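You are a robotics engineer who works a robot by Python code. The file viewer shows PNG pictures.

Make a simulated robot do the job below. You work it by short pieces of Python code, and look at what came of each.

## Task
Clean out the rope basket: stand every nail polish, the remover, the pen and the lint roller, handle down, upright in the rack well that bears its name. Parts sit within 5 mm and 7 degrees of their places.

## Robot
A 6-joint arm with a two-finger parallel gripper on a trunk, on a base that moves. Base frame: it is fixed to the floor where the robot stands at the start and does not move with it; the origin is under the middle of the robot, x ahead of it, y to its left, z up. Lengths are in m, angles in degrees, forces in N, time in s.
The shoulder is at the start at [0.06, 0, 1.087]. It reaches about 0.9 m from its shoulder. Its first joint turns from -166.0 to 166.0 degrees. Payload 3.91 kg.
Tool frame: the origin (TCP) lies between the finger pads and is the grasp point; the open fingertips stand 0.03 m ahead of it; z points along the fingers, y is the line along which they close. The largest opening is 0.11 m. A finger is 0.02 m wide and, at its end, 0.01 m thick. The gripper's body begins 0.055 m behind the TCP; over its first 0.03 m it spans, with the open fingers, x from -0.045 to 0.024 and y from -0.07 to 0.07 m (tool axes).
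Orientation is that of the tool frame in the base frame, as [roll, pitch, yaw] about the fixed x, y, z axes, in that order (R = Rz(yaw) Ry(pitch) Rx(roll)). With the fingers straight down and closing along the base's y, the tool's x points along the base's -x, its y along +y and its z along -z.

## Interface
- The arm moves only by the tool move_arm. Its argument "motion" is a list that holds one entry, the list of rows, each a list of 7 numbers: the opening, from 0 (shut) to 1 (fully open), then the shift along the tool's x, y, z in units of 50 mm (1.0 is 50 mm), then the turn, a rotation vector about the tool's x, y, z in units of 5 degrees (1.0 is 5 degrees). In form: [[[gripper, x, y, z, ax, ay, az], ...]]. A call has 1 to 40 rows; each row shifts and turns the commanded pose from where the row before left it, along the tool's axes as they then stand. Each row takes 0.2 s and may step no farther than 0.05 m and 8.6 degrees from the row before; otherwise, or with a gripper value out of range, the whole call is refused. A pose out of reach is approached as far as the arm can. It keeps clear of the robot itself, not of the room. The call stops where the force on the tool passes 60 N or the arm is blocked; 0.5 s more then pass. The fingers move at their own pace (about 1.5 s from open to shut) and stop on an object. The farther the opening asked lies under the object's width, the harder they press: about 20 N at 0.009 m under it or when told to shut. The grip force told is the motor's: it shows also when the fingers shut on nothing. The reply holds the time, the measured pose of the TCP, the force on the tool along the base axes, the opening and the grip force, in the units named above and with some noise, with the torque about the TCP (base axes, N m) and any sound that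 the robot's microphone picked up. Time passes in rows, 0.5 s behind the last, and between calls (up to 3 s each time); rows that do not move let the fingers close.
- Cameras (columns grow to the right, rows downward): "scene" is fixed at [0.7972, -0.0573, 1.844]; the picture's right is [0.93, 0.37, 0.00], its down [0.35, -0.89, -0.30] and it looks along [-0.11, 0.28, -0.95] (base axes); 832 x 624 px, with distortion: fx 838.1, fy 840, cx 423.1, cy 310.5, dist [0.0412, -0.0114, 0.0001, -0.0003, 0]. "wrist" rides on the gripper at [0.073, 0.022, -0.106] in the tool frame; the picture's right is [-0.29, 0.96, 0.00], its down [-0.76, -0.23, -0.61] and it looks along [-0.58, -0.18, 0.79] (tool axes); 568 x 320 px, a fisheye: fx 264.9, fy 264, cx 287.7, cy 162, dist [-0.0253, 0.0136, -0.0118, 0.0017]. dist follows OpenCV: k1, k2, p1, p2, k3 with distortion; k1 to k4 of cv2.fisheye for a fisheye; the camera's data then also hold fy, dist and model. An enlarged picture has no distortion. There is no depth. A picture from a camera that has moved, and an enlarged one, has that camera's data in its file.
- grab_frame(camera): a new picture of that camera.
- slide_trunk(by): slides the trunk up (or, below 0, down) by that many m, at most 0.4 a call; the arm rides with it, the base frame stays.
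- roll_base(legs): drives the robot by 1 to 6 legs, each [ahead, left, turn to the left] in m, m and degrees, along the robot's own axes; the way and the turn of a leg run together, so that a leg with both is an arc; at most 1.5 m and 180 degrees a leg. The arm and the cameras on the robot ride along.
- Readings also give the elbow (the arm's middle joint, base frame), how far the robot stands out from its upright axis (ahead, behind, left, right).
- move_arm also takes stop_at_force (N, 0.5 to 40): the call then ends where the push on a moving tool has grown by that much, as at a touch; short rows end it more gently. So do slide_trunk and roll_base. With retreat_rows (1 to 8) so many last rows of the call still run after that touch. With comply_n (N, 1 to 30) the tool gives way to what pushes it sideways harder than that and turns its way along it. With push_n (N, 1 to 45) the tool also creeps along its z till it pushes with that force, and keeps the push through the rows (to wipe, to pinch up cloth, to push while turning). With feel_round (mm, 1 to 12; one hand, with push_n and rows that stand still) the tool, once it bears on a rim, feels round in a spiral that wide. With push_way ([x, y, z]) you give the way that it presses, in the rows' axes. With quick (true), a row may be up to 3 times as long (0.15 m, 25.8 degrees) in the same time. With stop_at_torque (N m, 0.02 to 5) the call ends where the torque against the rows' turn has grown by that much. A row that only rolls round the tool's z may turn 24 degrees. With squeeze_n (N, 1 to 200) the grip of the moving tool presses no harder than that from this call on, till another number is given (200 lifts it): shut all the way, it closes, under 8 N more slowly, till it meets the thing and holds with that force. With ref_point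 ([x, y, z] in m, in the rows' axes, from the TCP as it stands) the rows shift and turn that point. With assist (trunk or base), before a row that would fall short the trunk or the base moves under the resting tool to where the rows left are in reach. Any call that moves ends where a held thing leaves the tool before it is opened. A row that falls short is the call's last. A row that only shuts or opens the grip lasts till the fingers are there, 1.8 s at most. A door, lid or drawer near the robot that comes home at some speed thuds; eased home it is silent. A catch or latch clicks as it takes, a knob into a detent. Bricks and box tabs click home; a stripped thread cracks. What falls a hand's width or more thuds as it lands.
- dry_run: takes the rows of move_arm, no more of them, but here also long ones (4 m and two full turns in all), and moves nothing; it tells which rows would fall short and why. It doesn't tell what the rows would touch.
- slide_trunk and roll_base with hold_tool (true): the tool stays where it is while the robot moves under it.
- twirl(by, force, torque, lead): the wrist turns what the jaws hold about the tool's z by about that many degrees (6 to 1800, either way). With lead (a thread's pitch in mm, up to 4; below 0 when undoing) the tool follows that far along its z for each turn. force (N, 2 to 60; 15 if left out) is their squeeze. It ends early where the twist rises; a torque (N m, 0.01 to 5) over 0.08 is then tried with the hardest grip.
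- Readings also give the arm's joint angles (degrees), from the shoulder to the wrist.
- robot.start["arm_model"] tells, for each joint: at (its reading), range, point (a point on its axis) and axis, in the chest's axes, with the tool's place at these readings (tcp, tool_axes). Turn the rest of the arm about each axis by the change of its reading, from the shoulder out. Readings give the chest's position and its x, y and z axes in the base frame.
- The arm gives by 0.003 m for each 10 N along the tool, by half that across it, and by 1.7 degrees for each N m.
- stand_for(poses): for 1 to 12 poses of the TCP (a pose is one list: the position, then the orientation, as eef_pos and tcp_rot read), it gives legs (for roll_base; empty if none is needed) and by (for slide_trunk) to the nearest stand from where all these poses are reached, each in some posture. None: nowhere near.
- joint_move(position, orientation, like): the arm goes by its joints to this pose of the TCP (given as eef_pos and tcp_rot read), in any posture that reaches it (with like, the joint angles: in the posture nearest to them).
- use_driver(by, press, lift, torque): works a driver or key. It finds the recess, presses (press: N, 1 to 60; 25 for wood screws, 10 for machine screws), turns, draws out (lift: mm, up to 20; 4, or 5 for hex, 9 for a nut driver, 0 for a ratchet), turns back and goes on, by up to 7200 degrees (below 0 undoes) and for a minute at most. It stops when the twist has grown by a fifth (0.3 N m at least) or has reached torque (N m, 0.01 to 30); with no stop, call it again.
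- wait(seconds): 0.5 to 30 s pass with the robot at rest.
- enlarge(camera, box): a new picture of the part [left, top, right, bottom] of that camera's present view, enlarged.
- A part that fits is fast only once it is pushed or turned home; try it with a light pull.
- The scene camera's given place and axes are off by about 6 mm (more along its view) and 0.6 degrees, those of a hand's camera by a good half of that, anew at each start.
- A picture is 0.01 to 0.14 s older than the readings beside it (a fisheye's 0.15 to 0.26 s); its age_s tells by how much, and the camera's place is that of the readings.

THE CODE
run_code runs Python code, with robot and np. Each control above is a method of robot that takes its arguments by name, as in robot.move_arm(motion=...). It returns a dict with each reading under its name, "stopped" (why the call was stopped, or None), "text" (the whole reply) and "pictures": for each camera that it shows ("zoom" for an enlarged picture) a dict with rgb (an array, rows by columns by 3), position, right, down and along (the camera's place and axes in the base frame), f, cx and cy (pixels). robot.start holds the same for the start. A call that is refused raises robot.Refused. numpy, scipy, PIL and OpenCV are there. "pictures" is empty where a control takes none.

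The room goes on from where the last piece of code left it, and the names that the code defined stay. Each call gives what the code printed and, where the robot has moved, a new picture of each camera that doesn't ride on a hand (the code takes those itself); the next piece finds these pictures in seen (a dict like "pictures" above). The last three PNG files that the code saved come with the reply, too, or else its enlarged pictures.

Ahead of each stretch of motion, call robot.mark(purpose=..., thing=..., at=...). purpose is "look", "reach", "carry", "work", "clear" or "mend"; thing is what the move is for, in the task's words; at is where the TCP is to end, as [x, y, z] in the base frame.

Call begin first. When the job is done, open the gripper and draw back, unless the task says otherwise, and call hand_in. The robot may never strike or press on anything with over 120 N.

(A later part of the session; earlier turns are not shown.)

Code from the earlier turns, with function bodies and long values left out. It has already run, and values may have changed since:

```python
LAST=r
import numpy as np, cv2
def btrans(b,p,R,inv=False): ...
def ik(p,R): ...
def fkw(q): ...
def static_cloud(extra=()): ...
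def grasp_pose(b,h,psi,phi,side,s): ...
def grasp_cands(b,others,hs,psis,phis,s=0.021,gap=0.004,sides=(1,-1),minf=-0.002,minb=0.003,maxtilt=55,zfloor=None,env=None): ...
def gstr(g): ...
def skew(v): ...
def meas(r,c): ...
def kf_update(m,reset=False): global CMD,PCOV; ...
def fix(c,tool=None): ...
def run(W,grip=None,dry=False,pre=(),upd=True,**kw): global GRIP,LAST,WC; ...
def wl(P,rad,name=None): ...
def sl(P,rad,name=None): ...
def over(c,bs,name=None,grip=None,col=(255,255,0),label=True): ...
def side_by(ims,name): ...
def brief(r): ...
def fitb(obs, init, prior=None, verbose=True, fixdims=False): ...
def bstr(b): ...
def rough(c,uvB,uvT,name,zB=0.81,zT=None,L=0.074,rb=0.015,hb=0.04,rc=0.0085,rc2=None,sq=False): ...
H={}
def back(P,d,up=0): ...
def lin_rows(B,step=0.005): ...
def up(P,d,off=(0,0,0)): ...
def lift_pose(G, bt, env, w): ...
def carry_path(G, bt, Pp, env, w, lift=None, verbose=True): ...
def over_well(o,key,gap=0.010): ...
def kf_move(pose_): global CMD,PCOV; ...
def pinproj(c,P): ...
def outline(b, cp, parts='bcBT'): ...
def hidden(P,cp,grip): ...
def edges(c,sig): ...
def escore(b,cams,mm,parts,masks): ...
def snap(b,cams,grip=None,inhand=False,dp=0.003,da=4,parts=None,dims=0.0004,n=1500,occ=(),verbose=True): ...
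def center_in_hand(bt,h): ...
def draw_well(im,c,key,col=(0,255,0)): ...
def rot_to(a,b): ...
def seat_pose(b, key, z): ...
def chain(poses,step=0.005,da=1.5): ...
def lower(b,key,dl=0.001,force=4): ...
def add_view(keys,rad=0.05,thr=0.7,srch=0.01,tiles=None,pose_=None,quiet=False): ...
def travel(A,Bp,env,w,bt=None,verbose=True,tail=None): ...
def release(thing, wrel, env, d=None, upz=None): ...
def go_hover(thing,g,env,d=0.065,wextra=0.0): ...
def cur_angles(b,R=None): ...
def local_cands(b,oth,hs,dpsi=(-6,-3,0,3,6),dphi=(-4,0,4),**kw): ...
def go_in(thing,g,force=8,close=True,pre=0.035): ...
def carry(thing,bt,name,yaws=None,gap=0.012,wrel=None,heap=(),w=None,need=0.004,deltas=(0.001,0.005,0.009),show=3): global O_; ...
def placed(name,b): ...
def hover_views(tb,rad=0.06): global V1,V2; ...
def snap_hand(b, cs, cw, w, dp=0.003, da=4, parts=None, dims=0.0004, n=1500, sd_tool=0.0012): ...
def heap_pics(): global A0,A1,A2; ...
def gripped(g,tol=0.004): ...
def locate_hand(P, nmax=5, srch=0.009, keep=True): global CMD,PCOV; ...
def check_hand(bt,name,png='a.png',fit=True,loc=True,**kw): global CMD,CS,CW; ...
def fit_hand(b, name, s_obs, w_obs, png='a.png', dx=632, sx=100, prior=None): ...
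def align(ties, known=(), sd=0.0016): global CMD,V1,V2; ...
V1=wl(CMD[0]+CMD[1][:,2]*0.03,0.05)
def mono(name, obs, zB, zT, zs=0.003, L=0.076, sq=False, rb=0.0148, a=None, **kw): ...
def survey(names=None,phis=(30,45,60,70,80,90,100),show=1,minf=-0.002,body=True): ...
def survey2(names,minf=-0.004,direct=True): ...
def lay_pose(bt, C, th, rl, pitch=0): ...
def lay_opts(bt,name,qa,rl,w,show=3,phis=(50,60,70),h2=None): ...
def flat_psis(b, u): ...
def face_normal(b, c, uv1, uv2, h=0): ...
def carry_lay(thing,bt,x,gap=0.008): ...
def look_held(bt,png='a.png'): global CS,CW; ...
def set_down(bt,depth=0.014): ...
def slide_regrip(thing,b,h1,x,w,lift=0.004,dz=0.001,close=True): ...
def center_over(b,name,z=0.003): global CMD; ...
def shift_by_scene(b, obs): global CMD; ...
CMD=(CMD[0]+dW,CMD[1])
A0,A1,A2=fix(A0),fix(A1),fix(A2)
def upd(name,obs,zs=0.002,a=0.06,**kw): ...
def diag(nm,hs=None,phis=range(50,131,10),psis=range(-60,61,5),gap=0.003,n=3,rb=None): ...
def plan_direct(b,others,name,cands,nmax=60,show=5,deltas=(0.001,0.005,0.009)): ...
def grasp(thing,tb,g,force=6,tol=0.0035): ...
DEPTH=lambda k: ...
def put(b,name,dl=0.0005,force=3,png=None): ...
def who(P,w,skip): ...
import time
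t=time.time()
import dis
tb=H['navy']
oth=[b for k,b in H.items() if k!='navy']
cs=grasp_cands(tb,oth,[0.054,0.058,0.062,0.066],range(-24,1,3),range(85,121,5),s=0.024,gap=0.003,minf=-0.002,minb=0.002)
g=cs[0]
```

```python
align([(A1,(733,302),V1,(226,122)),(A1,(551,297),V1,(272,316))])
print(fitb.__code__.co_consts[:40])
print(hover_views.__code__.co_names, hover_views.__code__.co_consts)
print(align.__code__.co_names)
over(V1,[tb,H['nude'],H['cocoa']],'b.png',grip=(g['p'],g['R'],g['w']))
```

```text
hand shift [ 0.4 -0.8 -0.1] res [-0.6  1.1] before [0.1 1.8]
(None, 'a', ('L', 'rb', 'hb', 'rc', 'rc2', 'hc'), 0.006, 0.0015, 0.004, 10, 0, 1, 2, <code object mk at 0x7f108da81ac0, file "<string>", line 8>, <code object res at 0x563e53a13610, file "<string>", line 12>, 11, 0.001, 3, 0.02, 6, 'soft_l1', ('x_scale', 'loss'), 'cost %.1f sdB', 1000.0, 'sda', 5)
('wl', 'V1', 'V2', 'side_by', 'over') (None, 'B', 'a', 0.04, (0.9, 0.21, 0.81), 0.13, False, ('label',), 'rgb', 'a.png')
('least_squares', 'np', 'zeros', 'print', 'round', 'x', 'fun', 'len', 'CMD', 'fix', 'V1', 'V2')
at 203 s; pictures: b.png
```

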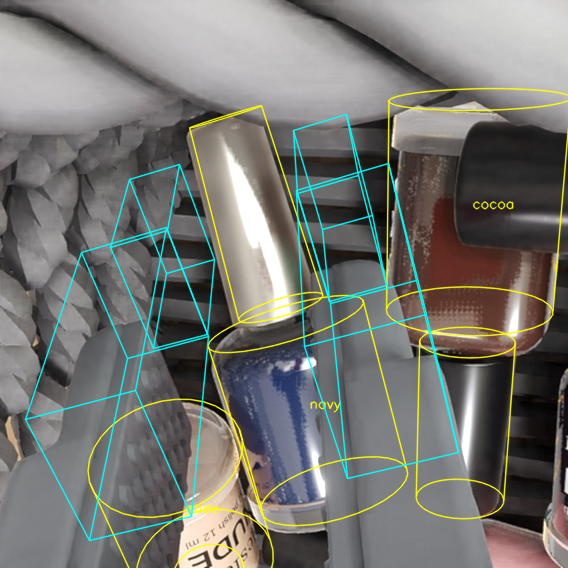

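```python
def short(f,maxn=400):
    co=f if hasattr(f,'co_code') else f.__code__
    out=[]
    for i in dis.get_instructions(co):
        if i.opname in('LOAD_FAST','LOAD_GLOBAL','LOAD_DEREF','LOAD_ATTR','LOAD_METHOD','LOAD_CONST'):
            s=i.argrepr.replace('NULL + ','').replace('NULL|self + ','')
            if s.startswith('<code'): s='<code>'
            out.append(('.' if 'ATTR' in i.opname or 'METHOD' in i.opname else '')+s)
        elif i.opname.startswith('STORE_F') or i.opname.startswith('STORE_D') or i.opname.startswith('STORE_G'): out.append('=>'+i.argrepr+';')
        elif i.opname=='STORE_SUBSCR': out.append('[]=;')
        elif i.opname in('BINARY_OP','COMPARE_OP'): out.append(i.argrepr)
        elif i.opname.startswith('BINARY_') or i.opname.startswith('INPLACE_') or i.opname.startswith('UNARY'): out.append({'BINARY_SUBSCR':'[]','BINARY_ADD':'+','BINARY_SUBTRACT':'-','BINARY_MULTIPLY':'*','BINARY_TRUE_DIVIDE':'/','BINARY_MATRIX_MULTIPLY':'@','UNARY_NEGATIVE':'neg'}.get(i.opname,i.opname))
        elif i.opname.startswith('CALL'): out.append('()')
        elif i.opname.startswith('UNPACK'): out.append('unpack%d'%i.arg)
        elif i.opname=='FOR_ITER': out.append('FOR')
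        elif i.opname.startswith('POP_JUMP'): out.append('IF'+('T' if 'TRUE' in i.opname else ''))
        elif i.opname=='RETURN_VALUE': out.append('RET')
    return ' '.join(out)
res_=[c for c in fitb.__code__.co_consts if hasattr(c,'co_code') and c.co_name=='res'][0]
print(short(res_)[:2500]);print()
for f in (fit_hand,grasp,lay_opts,carry_lay,look_held,set_down,slide_regrip,center_in_hand): print(f.__name__,':',short(f),'\n')
```

```text
mk x () =>b, x; None 3 BINARY_SLICE sg .get + NULL|self 'B' 0.05 () / x 3 5 BINARY_SLICE sg .get + NULL|self 'a' 1.0 () / x 5 None BINARY_SLICE np .array + NULL|self keys FOR =>k; sg k [] =>k; () / =>out; 'z' sg IF out .append + NULL|self b 'B' [] b 'a' [] b 'hb' [] * 2 / + 2 [] sg 'z' [] 0 [] - sg 'z' [] 1 [] / () 'plane' sg IF out .append + NULL|self b 'B' [] b 'a' [] sg 'plane' [] 2 [] * + sg 'plane' [] 0 [] - sg 'plane' [] 1 [] @ 0.0004 / b 'a' [] sg 'plane' [] 1 [] @ 0.012 / () O FOR unpack3 =>c, stn; =>D; stn ('bs', 'cs') IF D FOR =>d; unit + NULL np .cross + NULL|self b 'a' [] d () () =>v, c; 'position' [] b 'B' [] - =>w_, b; 'a' [] d @ =>k, w_; b 'a' [] @ d @ * - 1 * - / =>h; stn 'bs' bool(==) IF b 'rb' [] rad_at + NULL b max + NULL 'hc' [] () () =>r, out; .append + NULL|self abs + NULL @ () r - 0.0004 / () stn ('b0a', 'c1a', 'c0a') IF 0 b 'rb' [] b 'L' [] b 'rc2' [] b 'hc' [] b 'rc' [] ('b0a', 'c1a', 'c0a') stn [] unpack2 =>h, r; np .linspace + NULL|self 0 2 np .pi * 49 () None None None [] =>th; perp + NULL b 'a' [] () unpack2 =>n_, m_; b 'B' [] 'a' [] * + r np .cos + NULL|self th () n_ * np .sin + NULL|self th () m_ * + * + c 'position' [] - =>C; D FOR =>d; d @ None None None [] d * - =>q; q 1 None BINARY_SLICE q None -1 BINARY_SLICE - =>e; np .clip + NULL|self q None -1 BINARY_SLICE e * .sum + NULL|self 1 () neg e e * .sum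 + NULL|self 1 () / 0 1 () =>t; q None -1 BINARY_SLICE t None None None [] e * + =>z_; np .argmin + NULL|self z_ z_ * .sum + NULL|self 1 () () =>i; out .append + NULL|self np .linalg .norm + NULL|self z_ i [] () np .sign + NULL|self z_ i [] q i [] q None -1 BINARY_SLICE .mean + NULL|self 0 () - @ () * 0.0004 / () 0 b 'rb' [] b 'hb' [] b 'rb' [] b 'hc' [] b 'rc' [] b 'L' [] b 'rc2' [] ('b0', 'b1', 'c0', 'c1') stn [] unpack2 =>h, r; b 'B' [] 'a' [] * + c 'position' [] - =>C; unit + NULL C () =>vd; unit + NULL np .cross + NULL|self b 'a' [] vd () () =>v; np .cross + NULL|self vd v () =>u; np .array + NULL|self D FOR =>d, d; C vd @ * d vd @ / C - =>d; () =>e; e .mean + NULL|self 0 () =>mid; out .append + NULL|self mid v @ 0.0005 / mid u @ stn 'b1' bool(==) IF 0.0015 0.0009 / () len + NULL D () 2 bool(==) IFT b 'sq' [] IF stn 0 [] 'b' bool(==) IF out .append + NULL|self abs + NULL e 0 [] e 1 [] - v @ () 2 / r - 0.0003 / () np .concatenate + NULL|self out () RET =>k; =>d;

fit_hand : s_obs FOR =>o; CS o 0 [] tuple + NULL sx <code> o 1 None BINARY_SLICE () () + =>o; w_obs FOR =>o; CW o 0 [] tuple + NULL dx <code> o 1 None BINARY_SLICE () () + =>o; + =>obs; dict + NULL CMD 0 [] CMD 1 [] None None 1 [] b .get + NULL|self 'hg' 0.06 () 0.003 0.01 0.2 ('plane', 'L', 'B', 'a') () =>pr, pr; .update + NULL|self prior IFT () fitb + NULL pr () =>b; KEY name [] =>key; print + NULL 'foot off well' np .round + NULL|self b 'B' [] WELL key [] - 1000.0 * 1 () 'lean %.1f' np .degrees + NULL|self np .arccos + NULL|self b 'a' [] 2 [] () () % () side_by + NULL draw_well + NULL over + NULL CS b False ('label',) () CS key () None None 100 732 [] draw_well + NULL over + NULL CW b False ('label',) () CW key () png () b RET =>o; =>o; 

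grasp : go_in + NULL force False ('force', 'close') () =>ok; g 'p' [] CMD 0 [] - g 'R' [] None None 2 [] @ =>short; ok IFT print + NULL 'short by %.1f mm' short 1000.0 * % () bool(>) IF run + NULL CMD 0.0 False ('upd',) () gripped + NULL g () IFT center_in_hand + NULL btrans + NULL tb CMD () 'inv' True () g 'h' [] () RET 

lay_opts : static_cloud + NULL EXTRA () =>env; KEY name [] =>key, bt; 'a' [] 0 [] 0 bool(<) IF 1 -1 =>side; =>out, h2; IF bt 'L' [] 0.014 - h2 =>h2; =>PL; phis FOR =>phi; dict + NULL bt () =>b0; np .zeros + NULL|self 3 () b0 'B' []=; np .array + NULL|self (1.0, 0, 0) () b0 'a' []=; grasp_pose + NULL 0 0.0225 () unpack2 =>p; =>R; place_opts + NULL btrans + NULL R True () key 0.025 env 15 (0.001, 0.005) ('step', 'deltas') () []=; ((0.81, 0.4), (0.85, 0.4), (0.81, 0.44), (0.86, 0.45), (0.82, 0.49), (0.83, 0.55), (0.72, 0.53), (0.64, 0.52), (0.78, 0.52), (0.68, 0.56), (0.76, 0.57)) FOR =>C; near + NULL env C 0 [] C 1 [] 0.85 0.35 () =>e; np .radians + NULL|self np .arange + NULL|self -180 180 15 () () FOR =>th; lay_pose + NULL bt C th rl () =>P1; ik + NULL P1 () =>q1; qok + NULL q1 P1 () () IF glow + NULL P1 w () () 1 [] ZT 0.006 + bool(<) IF btrans + NULL bt P1 () () =>b1; bsdf + NULL b1 near + NULL e b1 'B' [] 0.15 () () .min + NULL|self 1 ('initial',) () 0.018 bool(<) IF min + NULL min + NULL gclear + NULL P1 w e () () () min + NULL gclear + NULL up + NULL P1 0.05 () w e () () () () =>c1; c1 0.008 bool(<) IF phis FOR =>phi; grasp_pose + NULL b1 h2 0 0.0225 () =>P2; ik + NULL P2 () =>q2; [] IF qok + NULL q2 P2 () () IF qok + NULL ik + NULL lerp_pose + NULL P1 P2 0.5 () () () IF np .abs + NULL|self q1 q2 - () .max + NULL|self () 120 bool(>) IF min + NULL gclear + NULL P2 w e () () () =>c2; c2 0.008 bool(<) IF max + NULL [] q2 <code> ('key',) () =>o; min +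 NULL c1 c2 0.012 () 500 * o 'sc' [] + np .abs + NULL|self q1 qa - () .max + NULL|self () np .abs + NULL|self q1 q2 - () .max + NULL|self () + np .abs + NULL|self o 'q' [] q2 - () .max + NULL|self () + 0.025 * - np .hypot + NULL|self C 0 [] 0.9 - C 1 [] 0.2 - () np .linalg .norm + NULL|self WELL key [] None 2 BINARY_SLICE C - () + 5 * - =>sc; out .append + NULL|self dict + NULL sc C th P1 P2 h2 o q1 q2 rl ('sc', 'C', 'th', 'P1', 'P2', 'phi', 'side', 'h2', 'o', 'q1', 'q2', 'rl') () () out .sort + NULL|self <code> ('key',) () out None show BINARY_SLICE FOR =>x; print + NULL 'lay %.1f' x 'sc' [] % x 'C' [] round + NULL np .degrees + NULL|self x 'th' [] () () np .round + NULL|self x 'q1' [] () 'phi2' x 'phi' [] np .round + NULL|self x 'q2' [] () pstr + NULL x 'o' [] () () out IFT print + NULL 'no lay' () out RET 

carry_lay : static_cloud + NULL EXTRA () =>env; LAST 'width' [] 0.001 + =>w; up + NULL x 'P1' [] gap 0.012 + () =>Pp; carry_path + NULL CMD () unpack2 =>W, Q; run + NULL W True ('dry',) () IFT robot .mark + NULL|self 'carry' 'P1' [] 0 [] .tolist + NULL|self () ('purpose', 'thing', 'at') () run + NULL W (0.006, 0.01, 0.012, 0.012) FOR =>d; up + NULL neg () =>d; + () RET =>d; 

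look_held : btrans + NULL bt CMD () () =>b, b; 'B' [] b 'a' [] b 'L' [] * 0.5 * + =>M; sl + NULL M 0.048 () =>CS; wl + NULL M 0.058 () =>CW; side_by + NULL over + NULL CS b CMD LAST 'width' [] 0.001 + + False ('grip', 'label') () None None 100 732 [] over + NULL CW b False ('label',) () png () b RET 

set_down : run + NULL chain + NULL up + NULL CMD depth neg () 0.003 () 2.5 False ('stop_at_force', 'upd') () =>ok; btrans + NULL bt CMD () () =>b; print + NULL 'axis over table' b 'B' [] 2 [] ZT - 1000.0 * b 'B' [] 2 [] b 'a' [] 2 [] b 'L' [] * + ZT - 1000.0 * 'tips' glow + NULL CMD 0.03 () () 0 [] ZT - 1000.0 * () b RET 

slide_regrip : cur_angles + NULL b () unpack3 =>psi, phi1; =>side; dict + NULL b () =>b, b; 'a' [] .copy + NULL|self () =>a, b; 'B' [] * + =>M; 0 a 2 []=; unit + NULL a () b 'a' []=; 'a' [] h1 * - b 'B' []=; M CMD 0 [] - CMD 1 [] None None 2 [] @ =>s1; CMD =>keys; np .linspace + NULL|self 0 1 9 () 1 None BINARY_SLICE FOR =>t; grasp_pose + NULL x 'h2' [] h1 - t * + 0 'phi' [] phi1 - t * + 0.0225 s1 - t * + () unpack2 =>p; =>R; keys .append + NULL|self p ez lift np .sin + NULL|self np .pi t * () 0.5 ** * * + * + R 'l' () path + NULL keys 0.3 ('smooth',) () unpack2 =>W; =>Q; check + NULL Q w static_cloud + NULL EXTRA () () print + NULL 'lowest tip' min + NULL w <code> W () () 1000.0 * ZT 1000.0 * - 'start' glow + NULL CMD w () () 0 [] 1000.0 * ZT 1000.0 * - () run + NULL W True ('dry',) () IFT False b RET robot .mark + NULL|self 'reach' thing W -1 [] 0 [] .tolist + NULL|self () ('purpose', 'thing', 'at') () run + NULL W W -1 [] + w 0.11 / w 0.11 / False ('pre', 'upd') () =>ok; ok b RET 

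center_in_hand : dict + NULL bt () =>c, bt; 'B' [] bt 'a' [] h * + =>M; 0 M 1 []=; bt 'a' [] .copy + NULL|self () =>a; 0 a 1 []=; unit + NULL a () c 'a' []=; 'a' [] h * - c 'B' []=; 'hg' []=; c RET
at 203 s; pictures: none, as the robot has not moved
```

```python
obs=[(A1,'c1',(729,268),(733,337)),(A1,'c0',(553,256),(549,340)),(A1,'bs',(440,223),(500,222),(400,371),(500,373)),(A1,'b0a',(331,290),(345,218),(338,368)),
     (V1,'cs',(190,145),(226,300),(268,135),(309,280)),(V1,'bs',(214,362),(246,490))]
tb=fitb(obs,tb,dict(z=(0.780,0.001)))
H['navy']=tb
cs=local_cands(tb,oth,[0.054,0.056,0.058,0.060],dphi=(-4,0,4),s=0.024,gap=0.003,minf=-0.002)
for c in cs[:5]: print(gstr(c))
over(V1,[tb],'b.png',grip=(cs[0]['p'],cs[0]['R'],cs[0]['w']))
```

```text
navy B[0.8897 0.2694 0.7808] T[0.9614 0.2949 0.7838] elev2 L76.1 rb14.9 hb35.7 rc8.3/6.8 hc40.9 cost 9.1 sdB [0.5 0.8 2.1] sda [0.9 2.1]
h60 psi-15 phi107 side-1 tilt24 w22 fs6.7 fo1.5 db4.8 q[-3, 77, 46, 27, 46, 147] sc7.0
h60 psi-15 phi103 side-1 tilt21 w22 fs6.7 fo1.5 db3.3 q[-3, 78, 41, 24, 52, 151] sc6.4
h58 psi-15 phi103 side-1 tilt21 w22 fs8.3 fo1.2 db3.6 q[-3, 78, 42, 24, 52, 151] sc6.4
h56 psi-15 phi107 side-1 tilt24 w22 fs9.5 fo0.4 db5.7 q[-3, 76, 48, 28, 45, 147] sc6.4
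h54 psi-15 phi107 side-1 tilt24 w22 fs10.5 fo-0.0 db6.3 q[-3, 76, 48, 28, 45, 147] sc6.3
at 203 s; pictures: b.png
```

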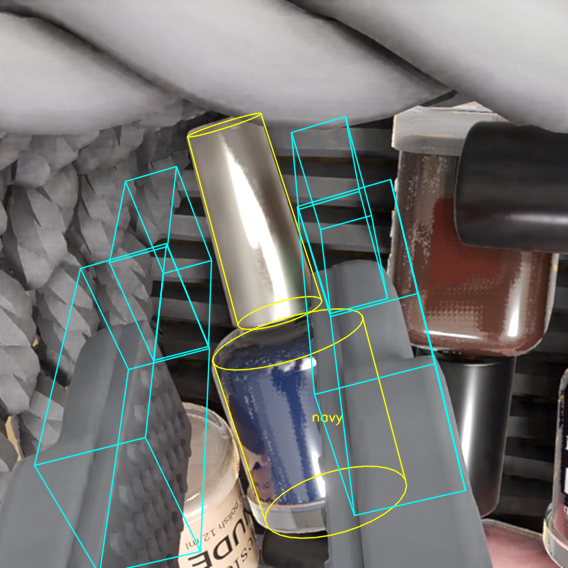

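```python
cs=local_cands(tb,oth,[0.058,0.060],dphi=(-2,0,2),s=0.0225,gap=0.003,minf=-0.002)
g=cs[0]; print(gstr(g))
bt=grasp('NAVY nail polish',tb,g)
if bt is not None:
    XS=lay_opts(bt,'NAVY',ik(*CMD),0.0153,0.03,phis=(45,55,65))
    look_held(bt)
```

```text
h58 psi-15 phi105 side-1 tilt22 w22 fs7.8 fo1.1 db4.5 q[-3, 77, 44, 26, 49, 149] sc6.5
t 206.6 stop: stopped in row 12: the force on the tool changed by as much as was asked; the commanded pose now lies on the row's line, as far along as the tool got | p [0.9402, 0.2825, 0.8075] F [-0.1, -1.5, 0.8] w 0.0221 gf 0.0 q [-3, 77, 45, 26, 49, 149] cz 1.0876
    stopped in row 12: the force on the tool changed by as much as was asked; the commanded pose now lies on the row's line, as far along as the tool got
   !! dev mm [ 0.8 -0.2  3. ] deg [ 0.05 -0.18  0.18]
short by 2.7 mm
t 207.4 stop: None | p [0.9398, 0.2825, 0.8087] F [0.3, -0.7, -0.1] w 0.015 gf 19.9 q [-3, 77, 45, 26, 49, 149] cz 1.0877
    mean force: [0.02, -0.91, -0.17]
    dev mm [-1.1  1.3  1.2] deg [-0.08  0.09  0.04]
lay 10.9 (0.85, 0.4) 90 [-19.  74.  51.  18.  51.  98.] phi2 65 [-32.  89.  22. -21.  84. 127.] yaw-30 dl1 df11.7 db15.0 wd0.28 q[-41, 60, 119, -109, 65, -1] sc12.5
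lay 10.8 (0.85, 0.4) 105 [-19.  75.  49.  18.  56.  84.] phi2 45 [-39.  92.  22. -40.  88. 124.] yaw90 dl1 df7.6 db10.0 wd0.40 q[12, 52, 100, 56, 56, 33] sc12.5
lay 10.6 (0.85, 0.4) 105 [-19.  75.  49.  18.  56.  84.] phi2 65 [-34.  82.  38. -25.  71. 119.] yaw-30 dl1 df11.7 db15.0 wd0.28 q[-41, 60, 119, -109, 65, -1] sc12.5
at 207 s; pictures: scene, a.png
```

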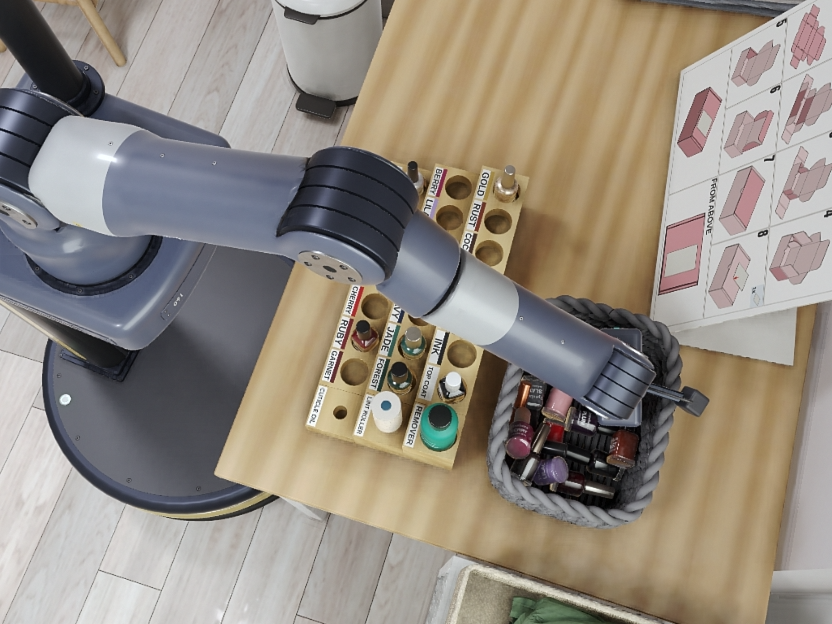

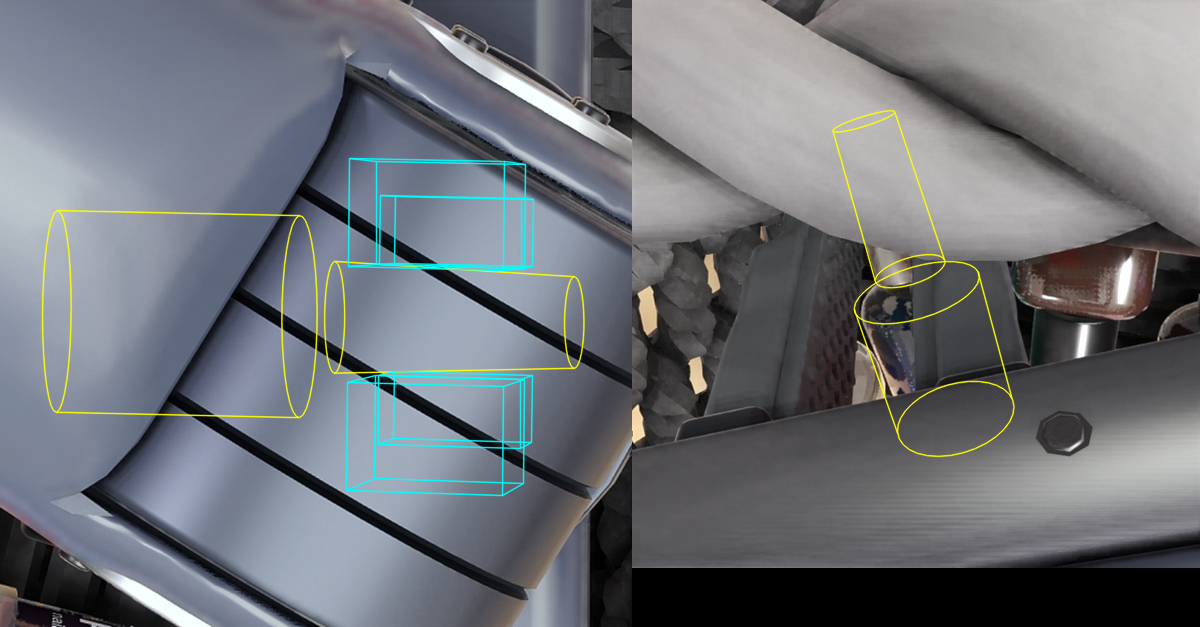

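```python
H.pop('navy')
X=XS[0]
carry_lay('NAVY nail polish',bt,X)
b=look_held(bt)
heap_pics()
```

```text
rows 15 clear finger 9.4@0.00 body 4.6@0.00 held 6.7@0.00 arm 79.0@0.00 badq 0
dry 15 every row is in reach
t 211.6 stop: None | p [0.8502, 0.4336, 0.8081] F [0.2, -0.7, 0.1] w 0.015 gf 19.3 q [-20, 73, 51, 18, 52, 98] cz 1.086
    dev mm [1.4 0.4 0.9] deg [ 0.25  0.05 -0.19]
at 212 s; pictures: scene, a.png, b.png, c.png
```

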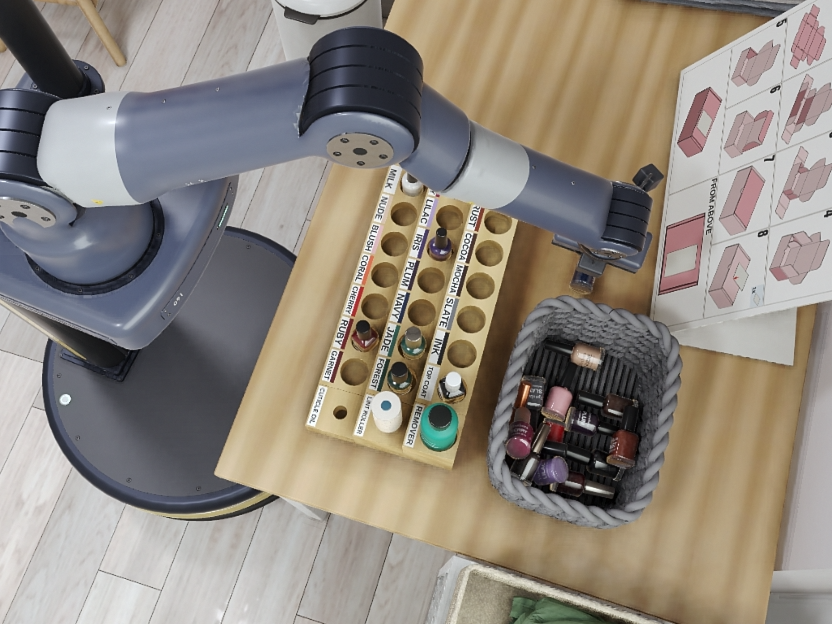

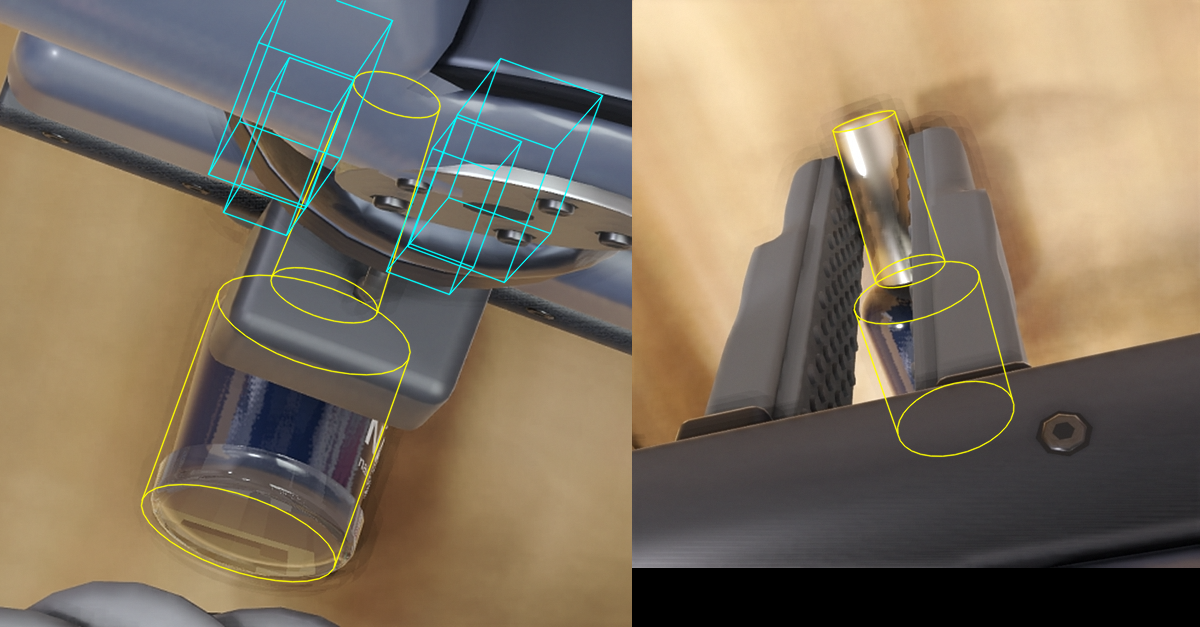

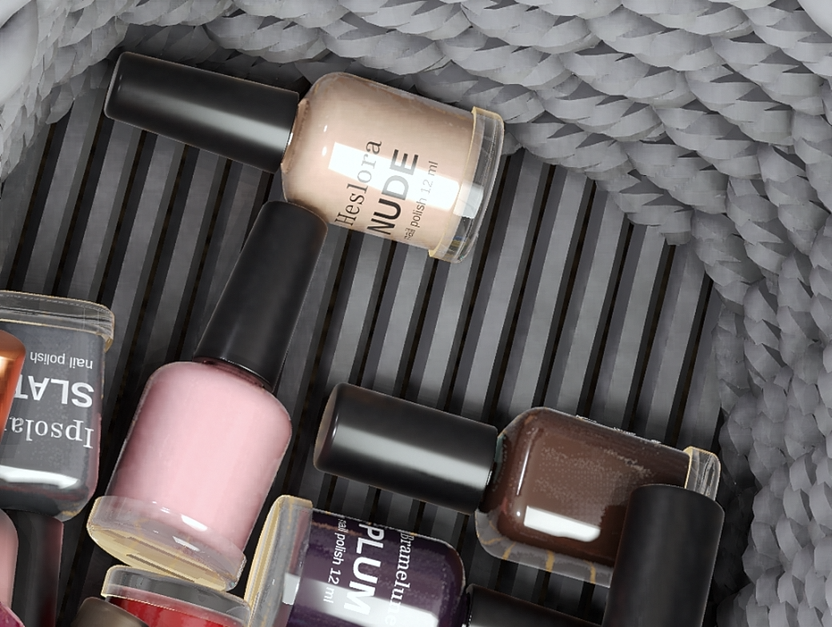

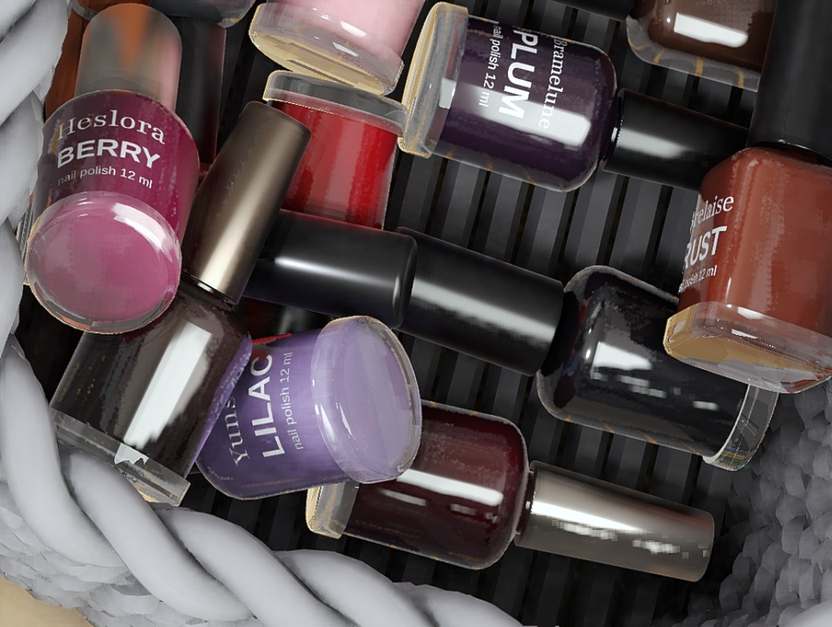

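```python
b=set_down(bt)
ok,b=slide_regrip('NAVY nail polish',b,g['h'],X,0.027)
CS=sl(b['B']+b['a']*0.04,0.048); CW=wl(b['B']+b['a']*0.04,0.058)
side_by([over(CS,[b],label=False,grip=(CMD[0],CMD[1],0.027))[:,100:732],over(CW,[b],label=False)],'a.png')
```

```text
t 213.1 stop: stopped in row 5: the force on the tool changed by as much as was asked; the commanded pose now lies on the row's line, as far along as the tool got | p [0.8517, 0.4348, 0.7997] F [0.5, 0.3, 0.6] w 0.015 gf 20.4 q [-20, 74, 51, 18, 51, 98] cz 1.086
    stopped in row 5: the force on the tool changed by as much as was asked; the commanded pose now lies on the row's line, as far along as the tool got
   !! dev mm [0.  1.  5.7] deg [ 0.1   0.04 -0.04]
axis over table 15.431115576728939 15.833108518109373 tips 8.909705426904836
clear finger 15.0@0.00 body 15.0@0.00 held 15.0@0.00 arm 64.9@0.00 badq 0
lowest tip 5.713967857076 start 8.911713178805712
dry 7 every row is in reach
t 215.3 stop: None | p [0.851, 0.4533, 0.7977] F [-0.8, -0.3, -0.3] w 0.0268 gf 0.0 q [-32, 89, 21, -21, 85, 127] cz 1.086
    dev mm [-0.5  0.1  1.7] deg [-0.17  0.15  0.02]
at 215 s; pictures: scene, a.png
```

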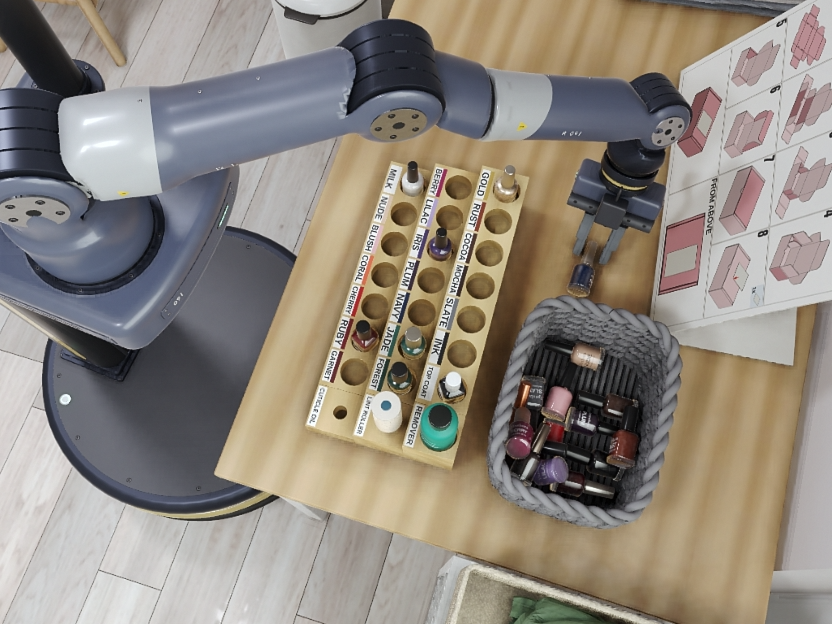

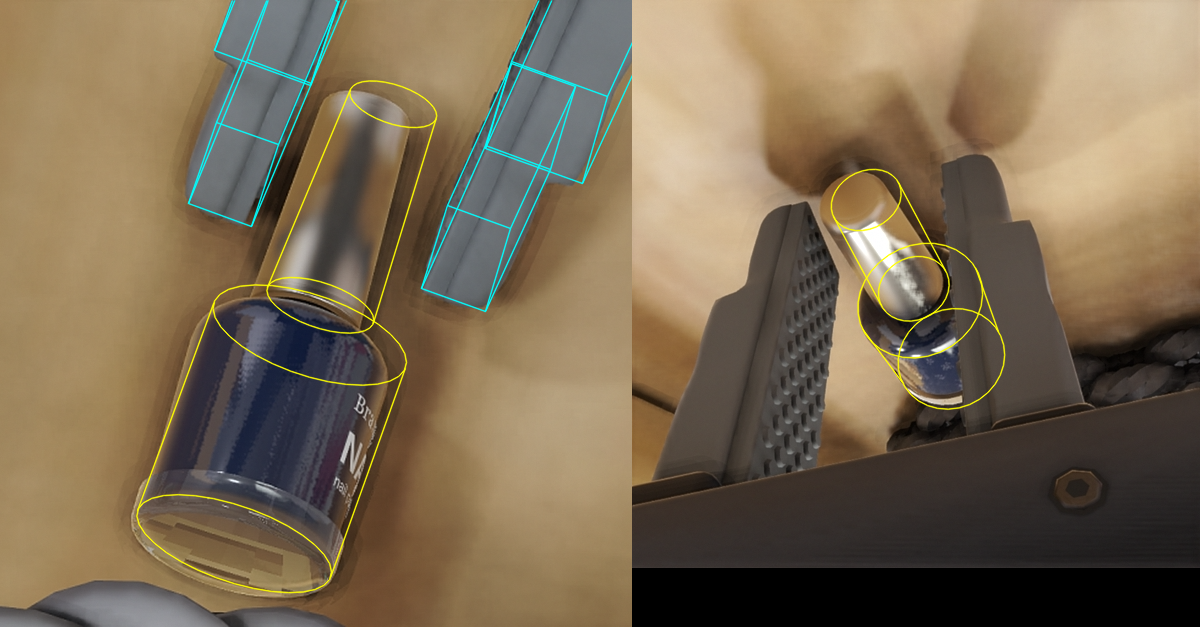

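```python
run([CMD],0.0,upd=False)
print(LAST['width'])
bt=center_in_hand(btrans(b,*CMD,inv=True),0.06)
if 0.011<LAST['width']<0.019:
    carry('NAVY nail polish',bt,'NAVY',gap=0.010,lift=up(CMD,0.07))
    b=check_hand(bt,'NAVY',fit=False)
    heap_pics()
```

```text
t 216.1 stop: None | p [0.8509, 0.4538, 0.7976] F [0.6, -0.2, 0.0] w 0.0149 gf 19.5 q [-32, 89, 21, -21, 85, 127] cz 1.086
    mean force: [-0.35, -0.06, 0.27]
    dev mm [-0.6  0.4  1. ] deg [-0.27  0.17  0.06]
0.0149
yaw-22 dl1 df13.2 db15.0 wd0.25 q[-39, 60, 123, -120, 67, 3] sc10.0
yaw-30 dl1 df12.8 db15.0 wd0.28 q[-41, 60, 119, -109, 65, -1] sc9.9
yaw-38 dl1 df11.0 db12.5 wd0.30 q[-42, 60, 115, -98, 64, -6] sc9.8
rows 33 clear finger 15.0@0.00 body 15.0@0.00 held 9.4@1.00 arm 79.6@0.00 badq 0
dry 33 every row is in reach
t 223.6 stop: None | p [0.652, 0.271, 0.9031] F [0.4, -0.2, -0.7] w 0.0149 gf 19.4 q [-39, 54, 125, -119, 65, -1] cz 1.087
    dev mm [-0.7 -0.6  2. ] deg [-0.5   0.16  0.15]
labels 6 cost 0.3 hand-cmd [-0.9  0.5  0.3] hand-meas [-0.8  0.6  0.2] sd [0.3 0.3 0.3]
foot off well [-1.7 -0.6 12.2] lean 0.5
at 224 s; pictures: scene, a.png, b.png, c.png
```

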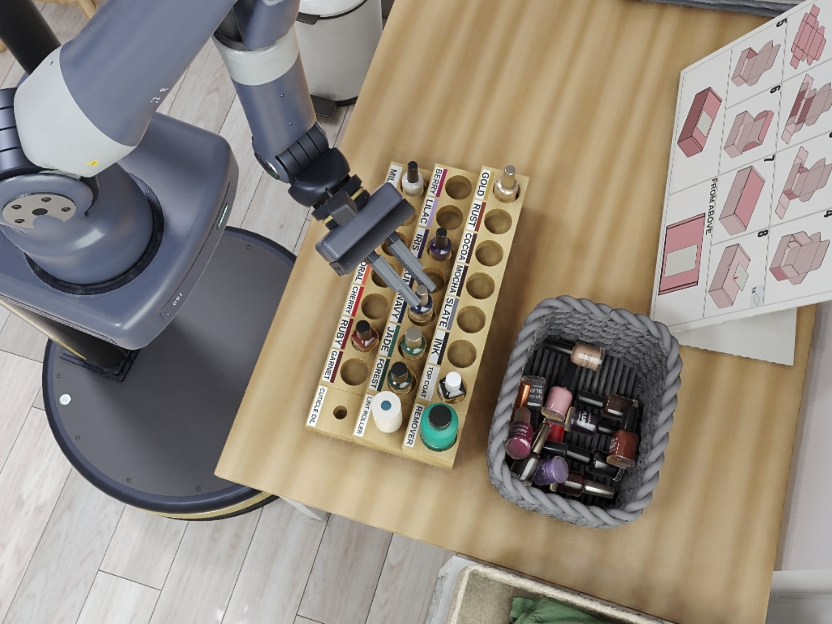

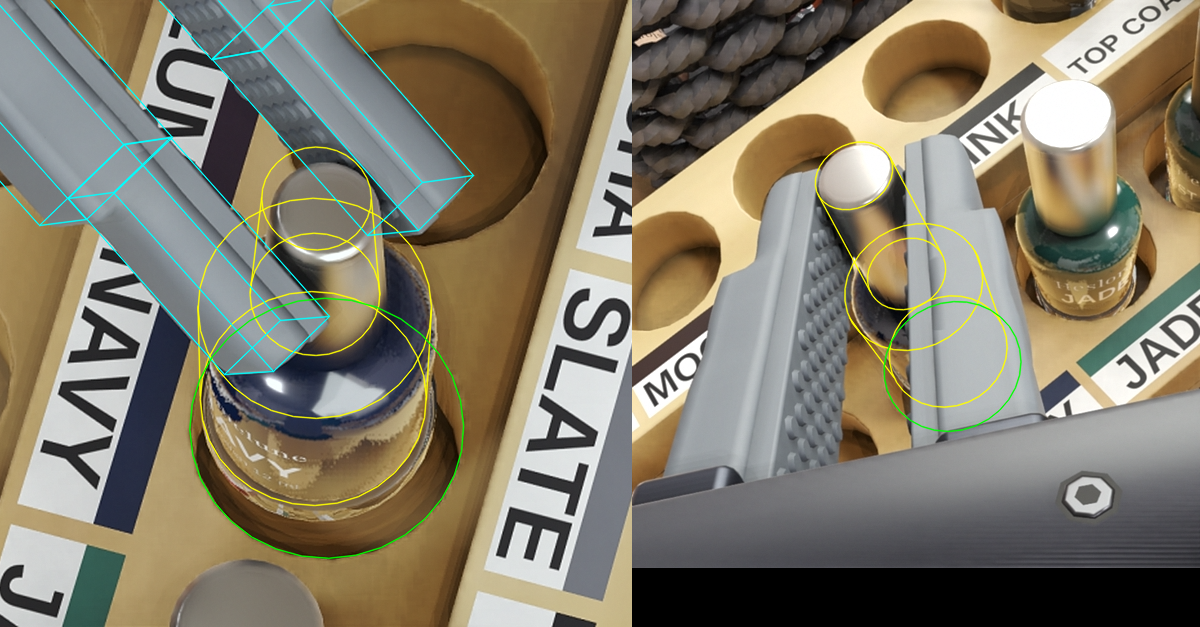

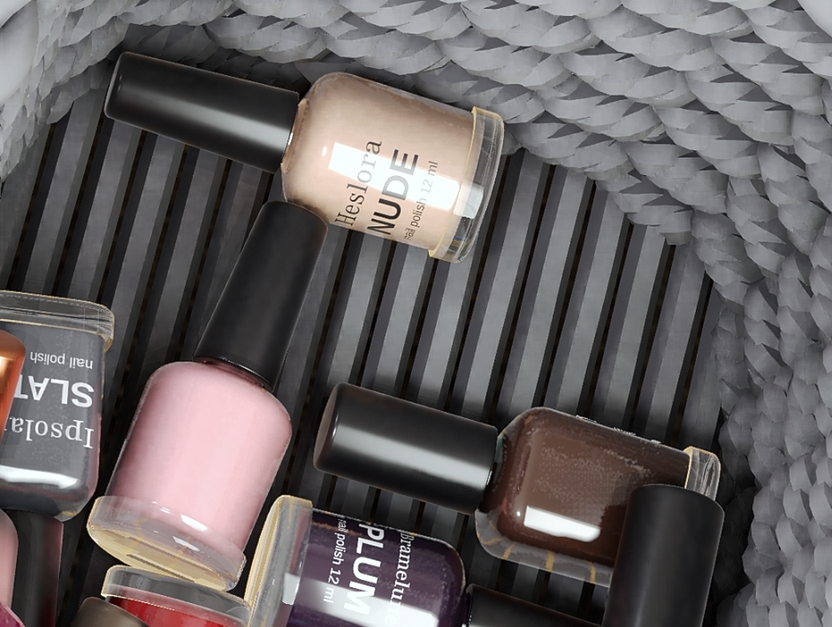

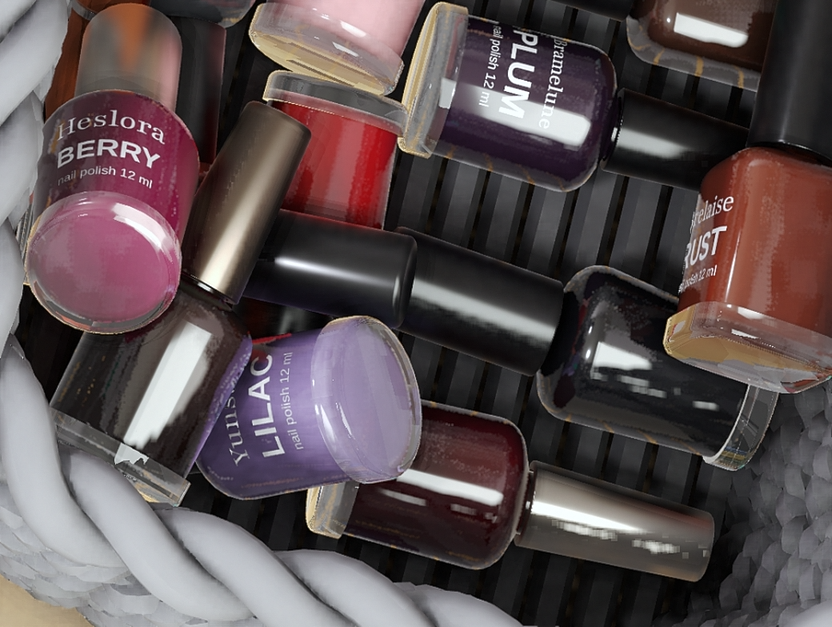

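```python
b=fit_hand(b,'NAVY',[('c1a',(322,160),(374,205),(270,207),(322,255)),('b0a',(320,522),(242,493),(398,492),(436,425),(208,425)),('cs',(381,290))],
   [('c1a',(816,178),(895,172),(858,143),(852,207)),('bs',(850,315),(880,362))],prior=dict(rb=0.0008))
```

```text
navy B[0.6719 0.2611 0.8281] T[0.6717 0.2618 0.9061] elev89 L77.9 rb15.2 hb35.7 rc7.8/6.5 hc40.8 cost 3.1 sdB [0.3 0.6 2.2] sda [0.5 0.3]
foot off well [-0.3 -1.1  9.1] lean 0.5
at 224 s; pictures: a.png
```

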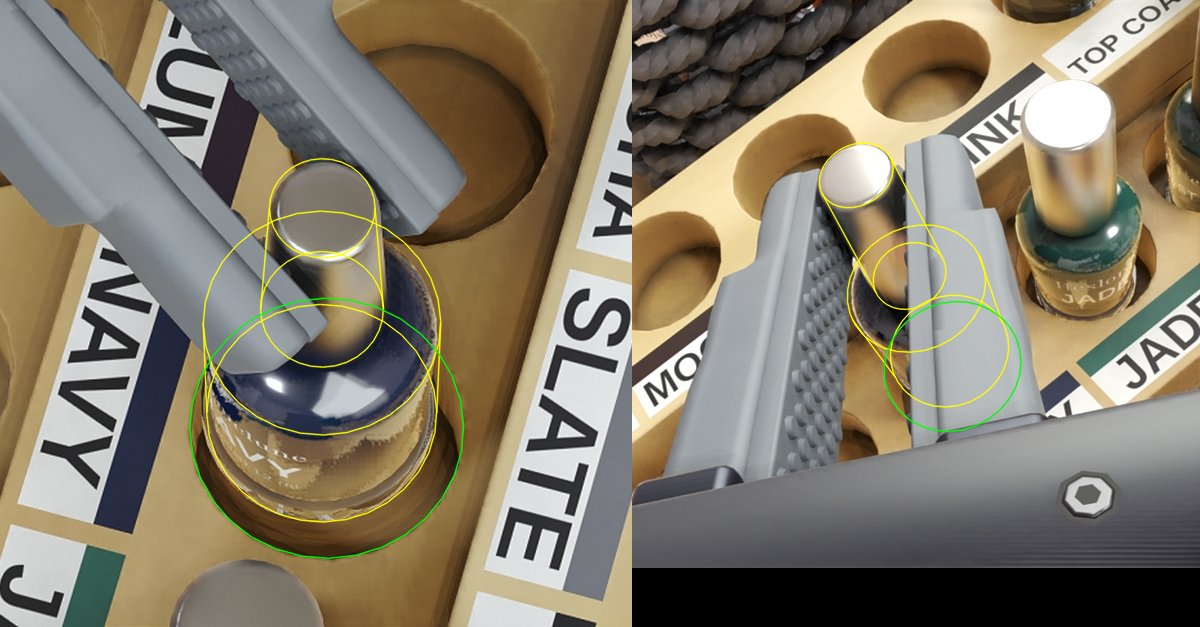

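```python
r=put(b,'NAVY',dl=0.0005)
print(short(put)); print(short(mono)); print(short(upd)); print(short(survey2))
```

```text
t 225.5 stop: None | p [0.6534, 0.2705, 0.8765] F [0.2, -1.0, -0.6] w 0.0149 gf 20.4 q [-39, 59, 124, -121, 66, 3] cz 1.087
    dev mm [ 1.5 -0.8 -0.5] deg [-0.1   0.05  0.06]
foot [  0.    0.  -17.5]
btrans + NULL b CMD () 'inv' True () =>bt; KEY name [] =>key; lower + NULL ('dl', 'force') () =>ok; btrans + NULL bt CMD () () =>b2, b2; 'B' [] WELL key [] - =>d; print + NULL 'foot' np .round + NULL|self d 1000.0 * 1 () () ok IFT d 2 [] dl DEPTH + NULL key () - 0.004 + < =>ok; ok IF placed + NULL () png IFT ok IFT Image .fromarray + NULL|self sl + NULL WELL key [] ez 0.025 * + 0.045 () 'rgb' [] () .resize + NULL|self (555, 418) () .save + NULL|self png IFT 'a.png' () RET
<code> =>cen; atz + NULL obs 0 [] 0 [] cen obs 0 [] () zB () =>B; atz + NULL obs -1 [] 0 [] cen obs -1 [] () zT () =>T; bottle + NULL unit + NULL - () L * + rb 0.038 0.0085 0.008 0.041 ('hc', 'name', 'sq') () =>b; dict + NULL b 'B' [] b 'a' [] 0.019 * + 2 [] zs 0.002 ('z', 'L') () =>pr, pr; .update + NULL|self kw () a IF 'a' []=; fitb + NULL pr () RET
H name [] =>b; dict + NULL b 'B' [] b 'a' [] b 'hb' [] * 2 / + 2 [] zs a 0.001 0.0001 ('z', 'a', 'L', 'hb') () =>pr, pr; .update + NULL|self kw () fitb + NULL pr () H name []=;
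=>out; names FOR =>nm; H nm [] =>tb; H .items + NULL|self () FOR unpack2 =>k, v; bool(!=) IFT v =>v; =>k; EXTRA + =>oth; print + NULL '==' nm 'elev %.0f' np .degrees + NULL|self np .arcsin + NULL|self tb 'a' [] 2 [] () () % () list + NULL tb 'L' [] np .array + NULL|self (0.009, 0.015, 0.021) () - () (0.03, 0.022, 0.014, 0.008) + =>hs; grasp_cands + NULL hs range + NULL -60 61 10 () range + NULL 30 171 10 () 0.022 0.003 minf 0.002 ('s', 'gap', 'minf', 'minb') () =>cs, cs; []=; 'cap' <code> 'body' <code> FOR unpack2 =>lab, f; cs FOR =>g, f; g () IFT g =>c; =>g; c IFT print + NULL '  ' lab len + NULL c () gstr + NULL c 0 [] () '| minphi' gstr + NULL min + NULL c <code> ('key',) () () () cs FOR =>g, g; 'phi' [] 110 bool(<=) IFT g =>c; =>g; c IFT direct IFT print + NULL '   direct' ' ' ('end',) () plan_direct + NULL nm .upper + NULL|self () c 1 ('show',) () out RET =>v; =>k; =>g; =>g;
at 226 s; pictures: scene
```

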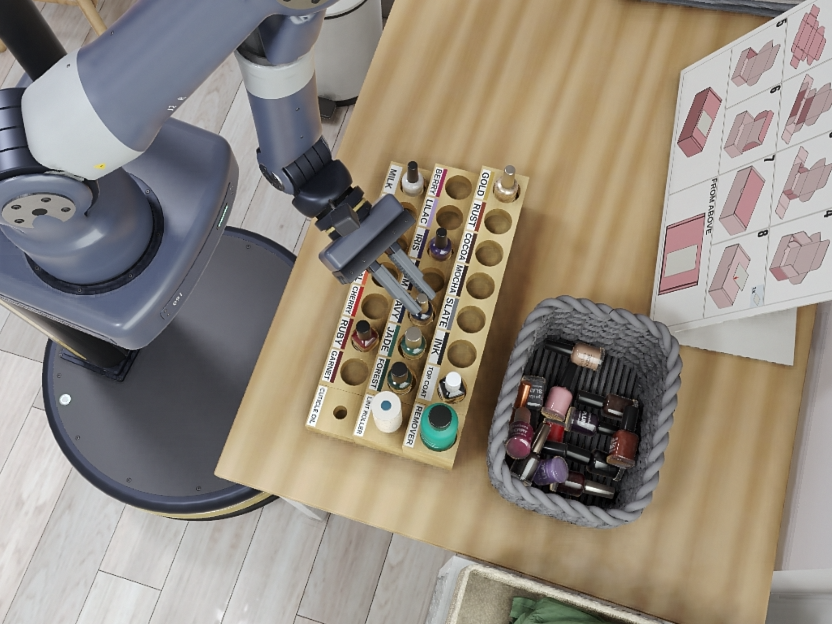

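```python
H['nude']=mono('nude',[(A1,'b0',(500,113),(460,262)),(A1,'bs',(370,80),(450,104),(345,226),(420,250)),(A1,'c0',(300,93),(281,172)),(A1,'c1',(122,52),(105,116))],0.7805,0.7805,zs=0.001,a=0.03)
upd('blush',[(A1,'b0a',(90,520),(130,570),(200,590),(243,578)),(A1,'bs',(138,400),(115,470),(283,460),(258,530)),(A1,'c0',(196,358),(280,385)),(A1,'c1',(262,207),(327,226))],zs=0.001)
upd('cocoa',[(A1,'c1',(337,383),(317,468)),(A1,'c0',(500,428),(482,512))],zs=0.001)
over(A1,list(H.values()),'a.png')
S=survey2(['nude','blush','cocoa','mocha'])
```

```text
nude B[0.9089 0.2999 0.7805] T[0.8338 0.2936 0.7806] elev0 L75.3 rb14.9 hb38.0 rc8.1/6.7 hc39.1 cost 2.4 sdB [0.9 0.5 1.1] sda [0.7 1.6]
blush B[0.8739 0.2069 0.7817] T[0.8766 0.2817 0.7748] elev-5 L75.1 rb15.3 hb36.0 rc8.5/6.6 hc40.8 cost 6.7 sdB [0.3 0.7 1.7] sda [0.5 4.2]
cocoa B[0.9696 0.2508 0.78  ] T[0.8956 0.2432 0.7799] elev-0 L74.4 rb14.8 hb36.0 rc8.4/8.5 hc41.6 cost 0.0 sdB [1.3 1.3 1.4] sda [1.4 3.3]
== nude elev 0
== blush elev -5
   cap 3 h60 psi0 phi100 side-1 tilt5 w22 fs15.0 fo3.9 db2.0 q[-6, 73, 53, 6, 54, 95] sc8.9 | minphi h60 psi0 phi100 side-1 tilt5 w22 fs15.0 fo3.9 db2.0 q[-6, 73, 53, 6, 54, 95] sc8.9
   direct no direct plan of 3
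== cocoa elev -0
== mocha elev -6
   cap 6 h66 psi-10 phi60 side1 tilt37 w19 fs15.0 fo-2.8 db12.4 q[-11, 79, 37, -31, 86, -67] sc4.8 | minphi h66 psi-10 phi50 side1 tilt47 w19 fs15.0 fo-2.7 db10.7 q[-13, 83, 33, -39, 91, -65] sc4.6
   direct 14.3 h66 psi-10 phi50 side1 tilt47 w19 fs15.0 fo-2.7 db10.7 q[-13, 83, 33, -39, 91, -65] sc4.6 || yaw150 dl1 df15.0 db15.0 wd0.60 q[-4, 69, 52, 26, 101, -151] sc12.5
at 226 s; pictures: a.png
```

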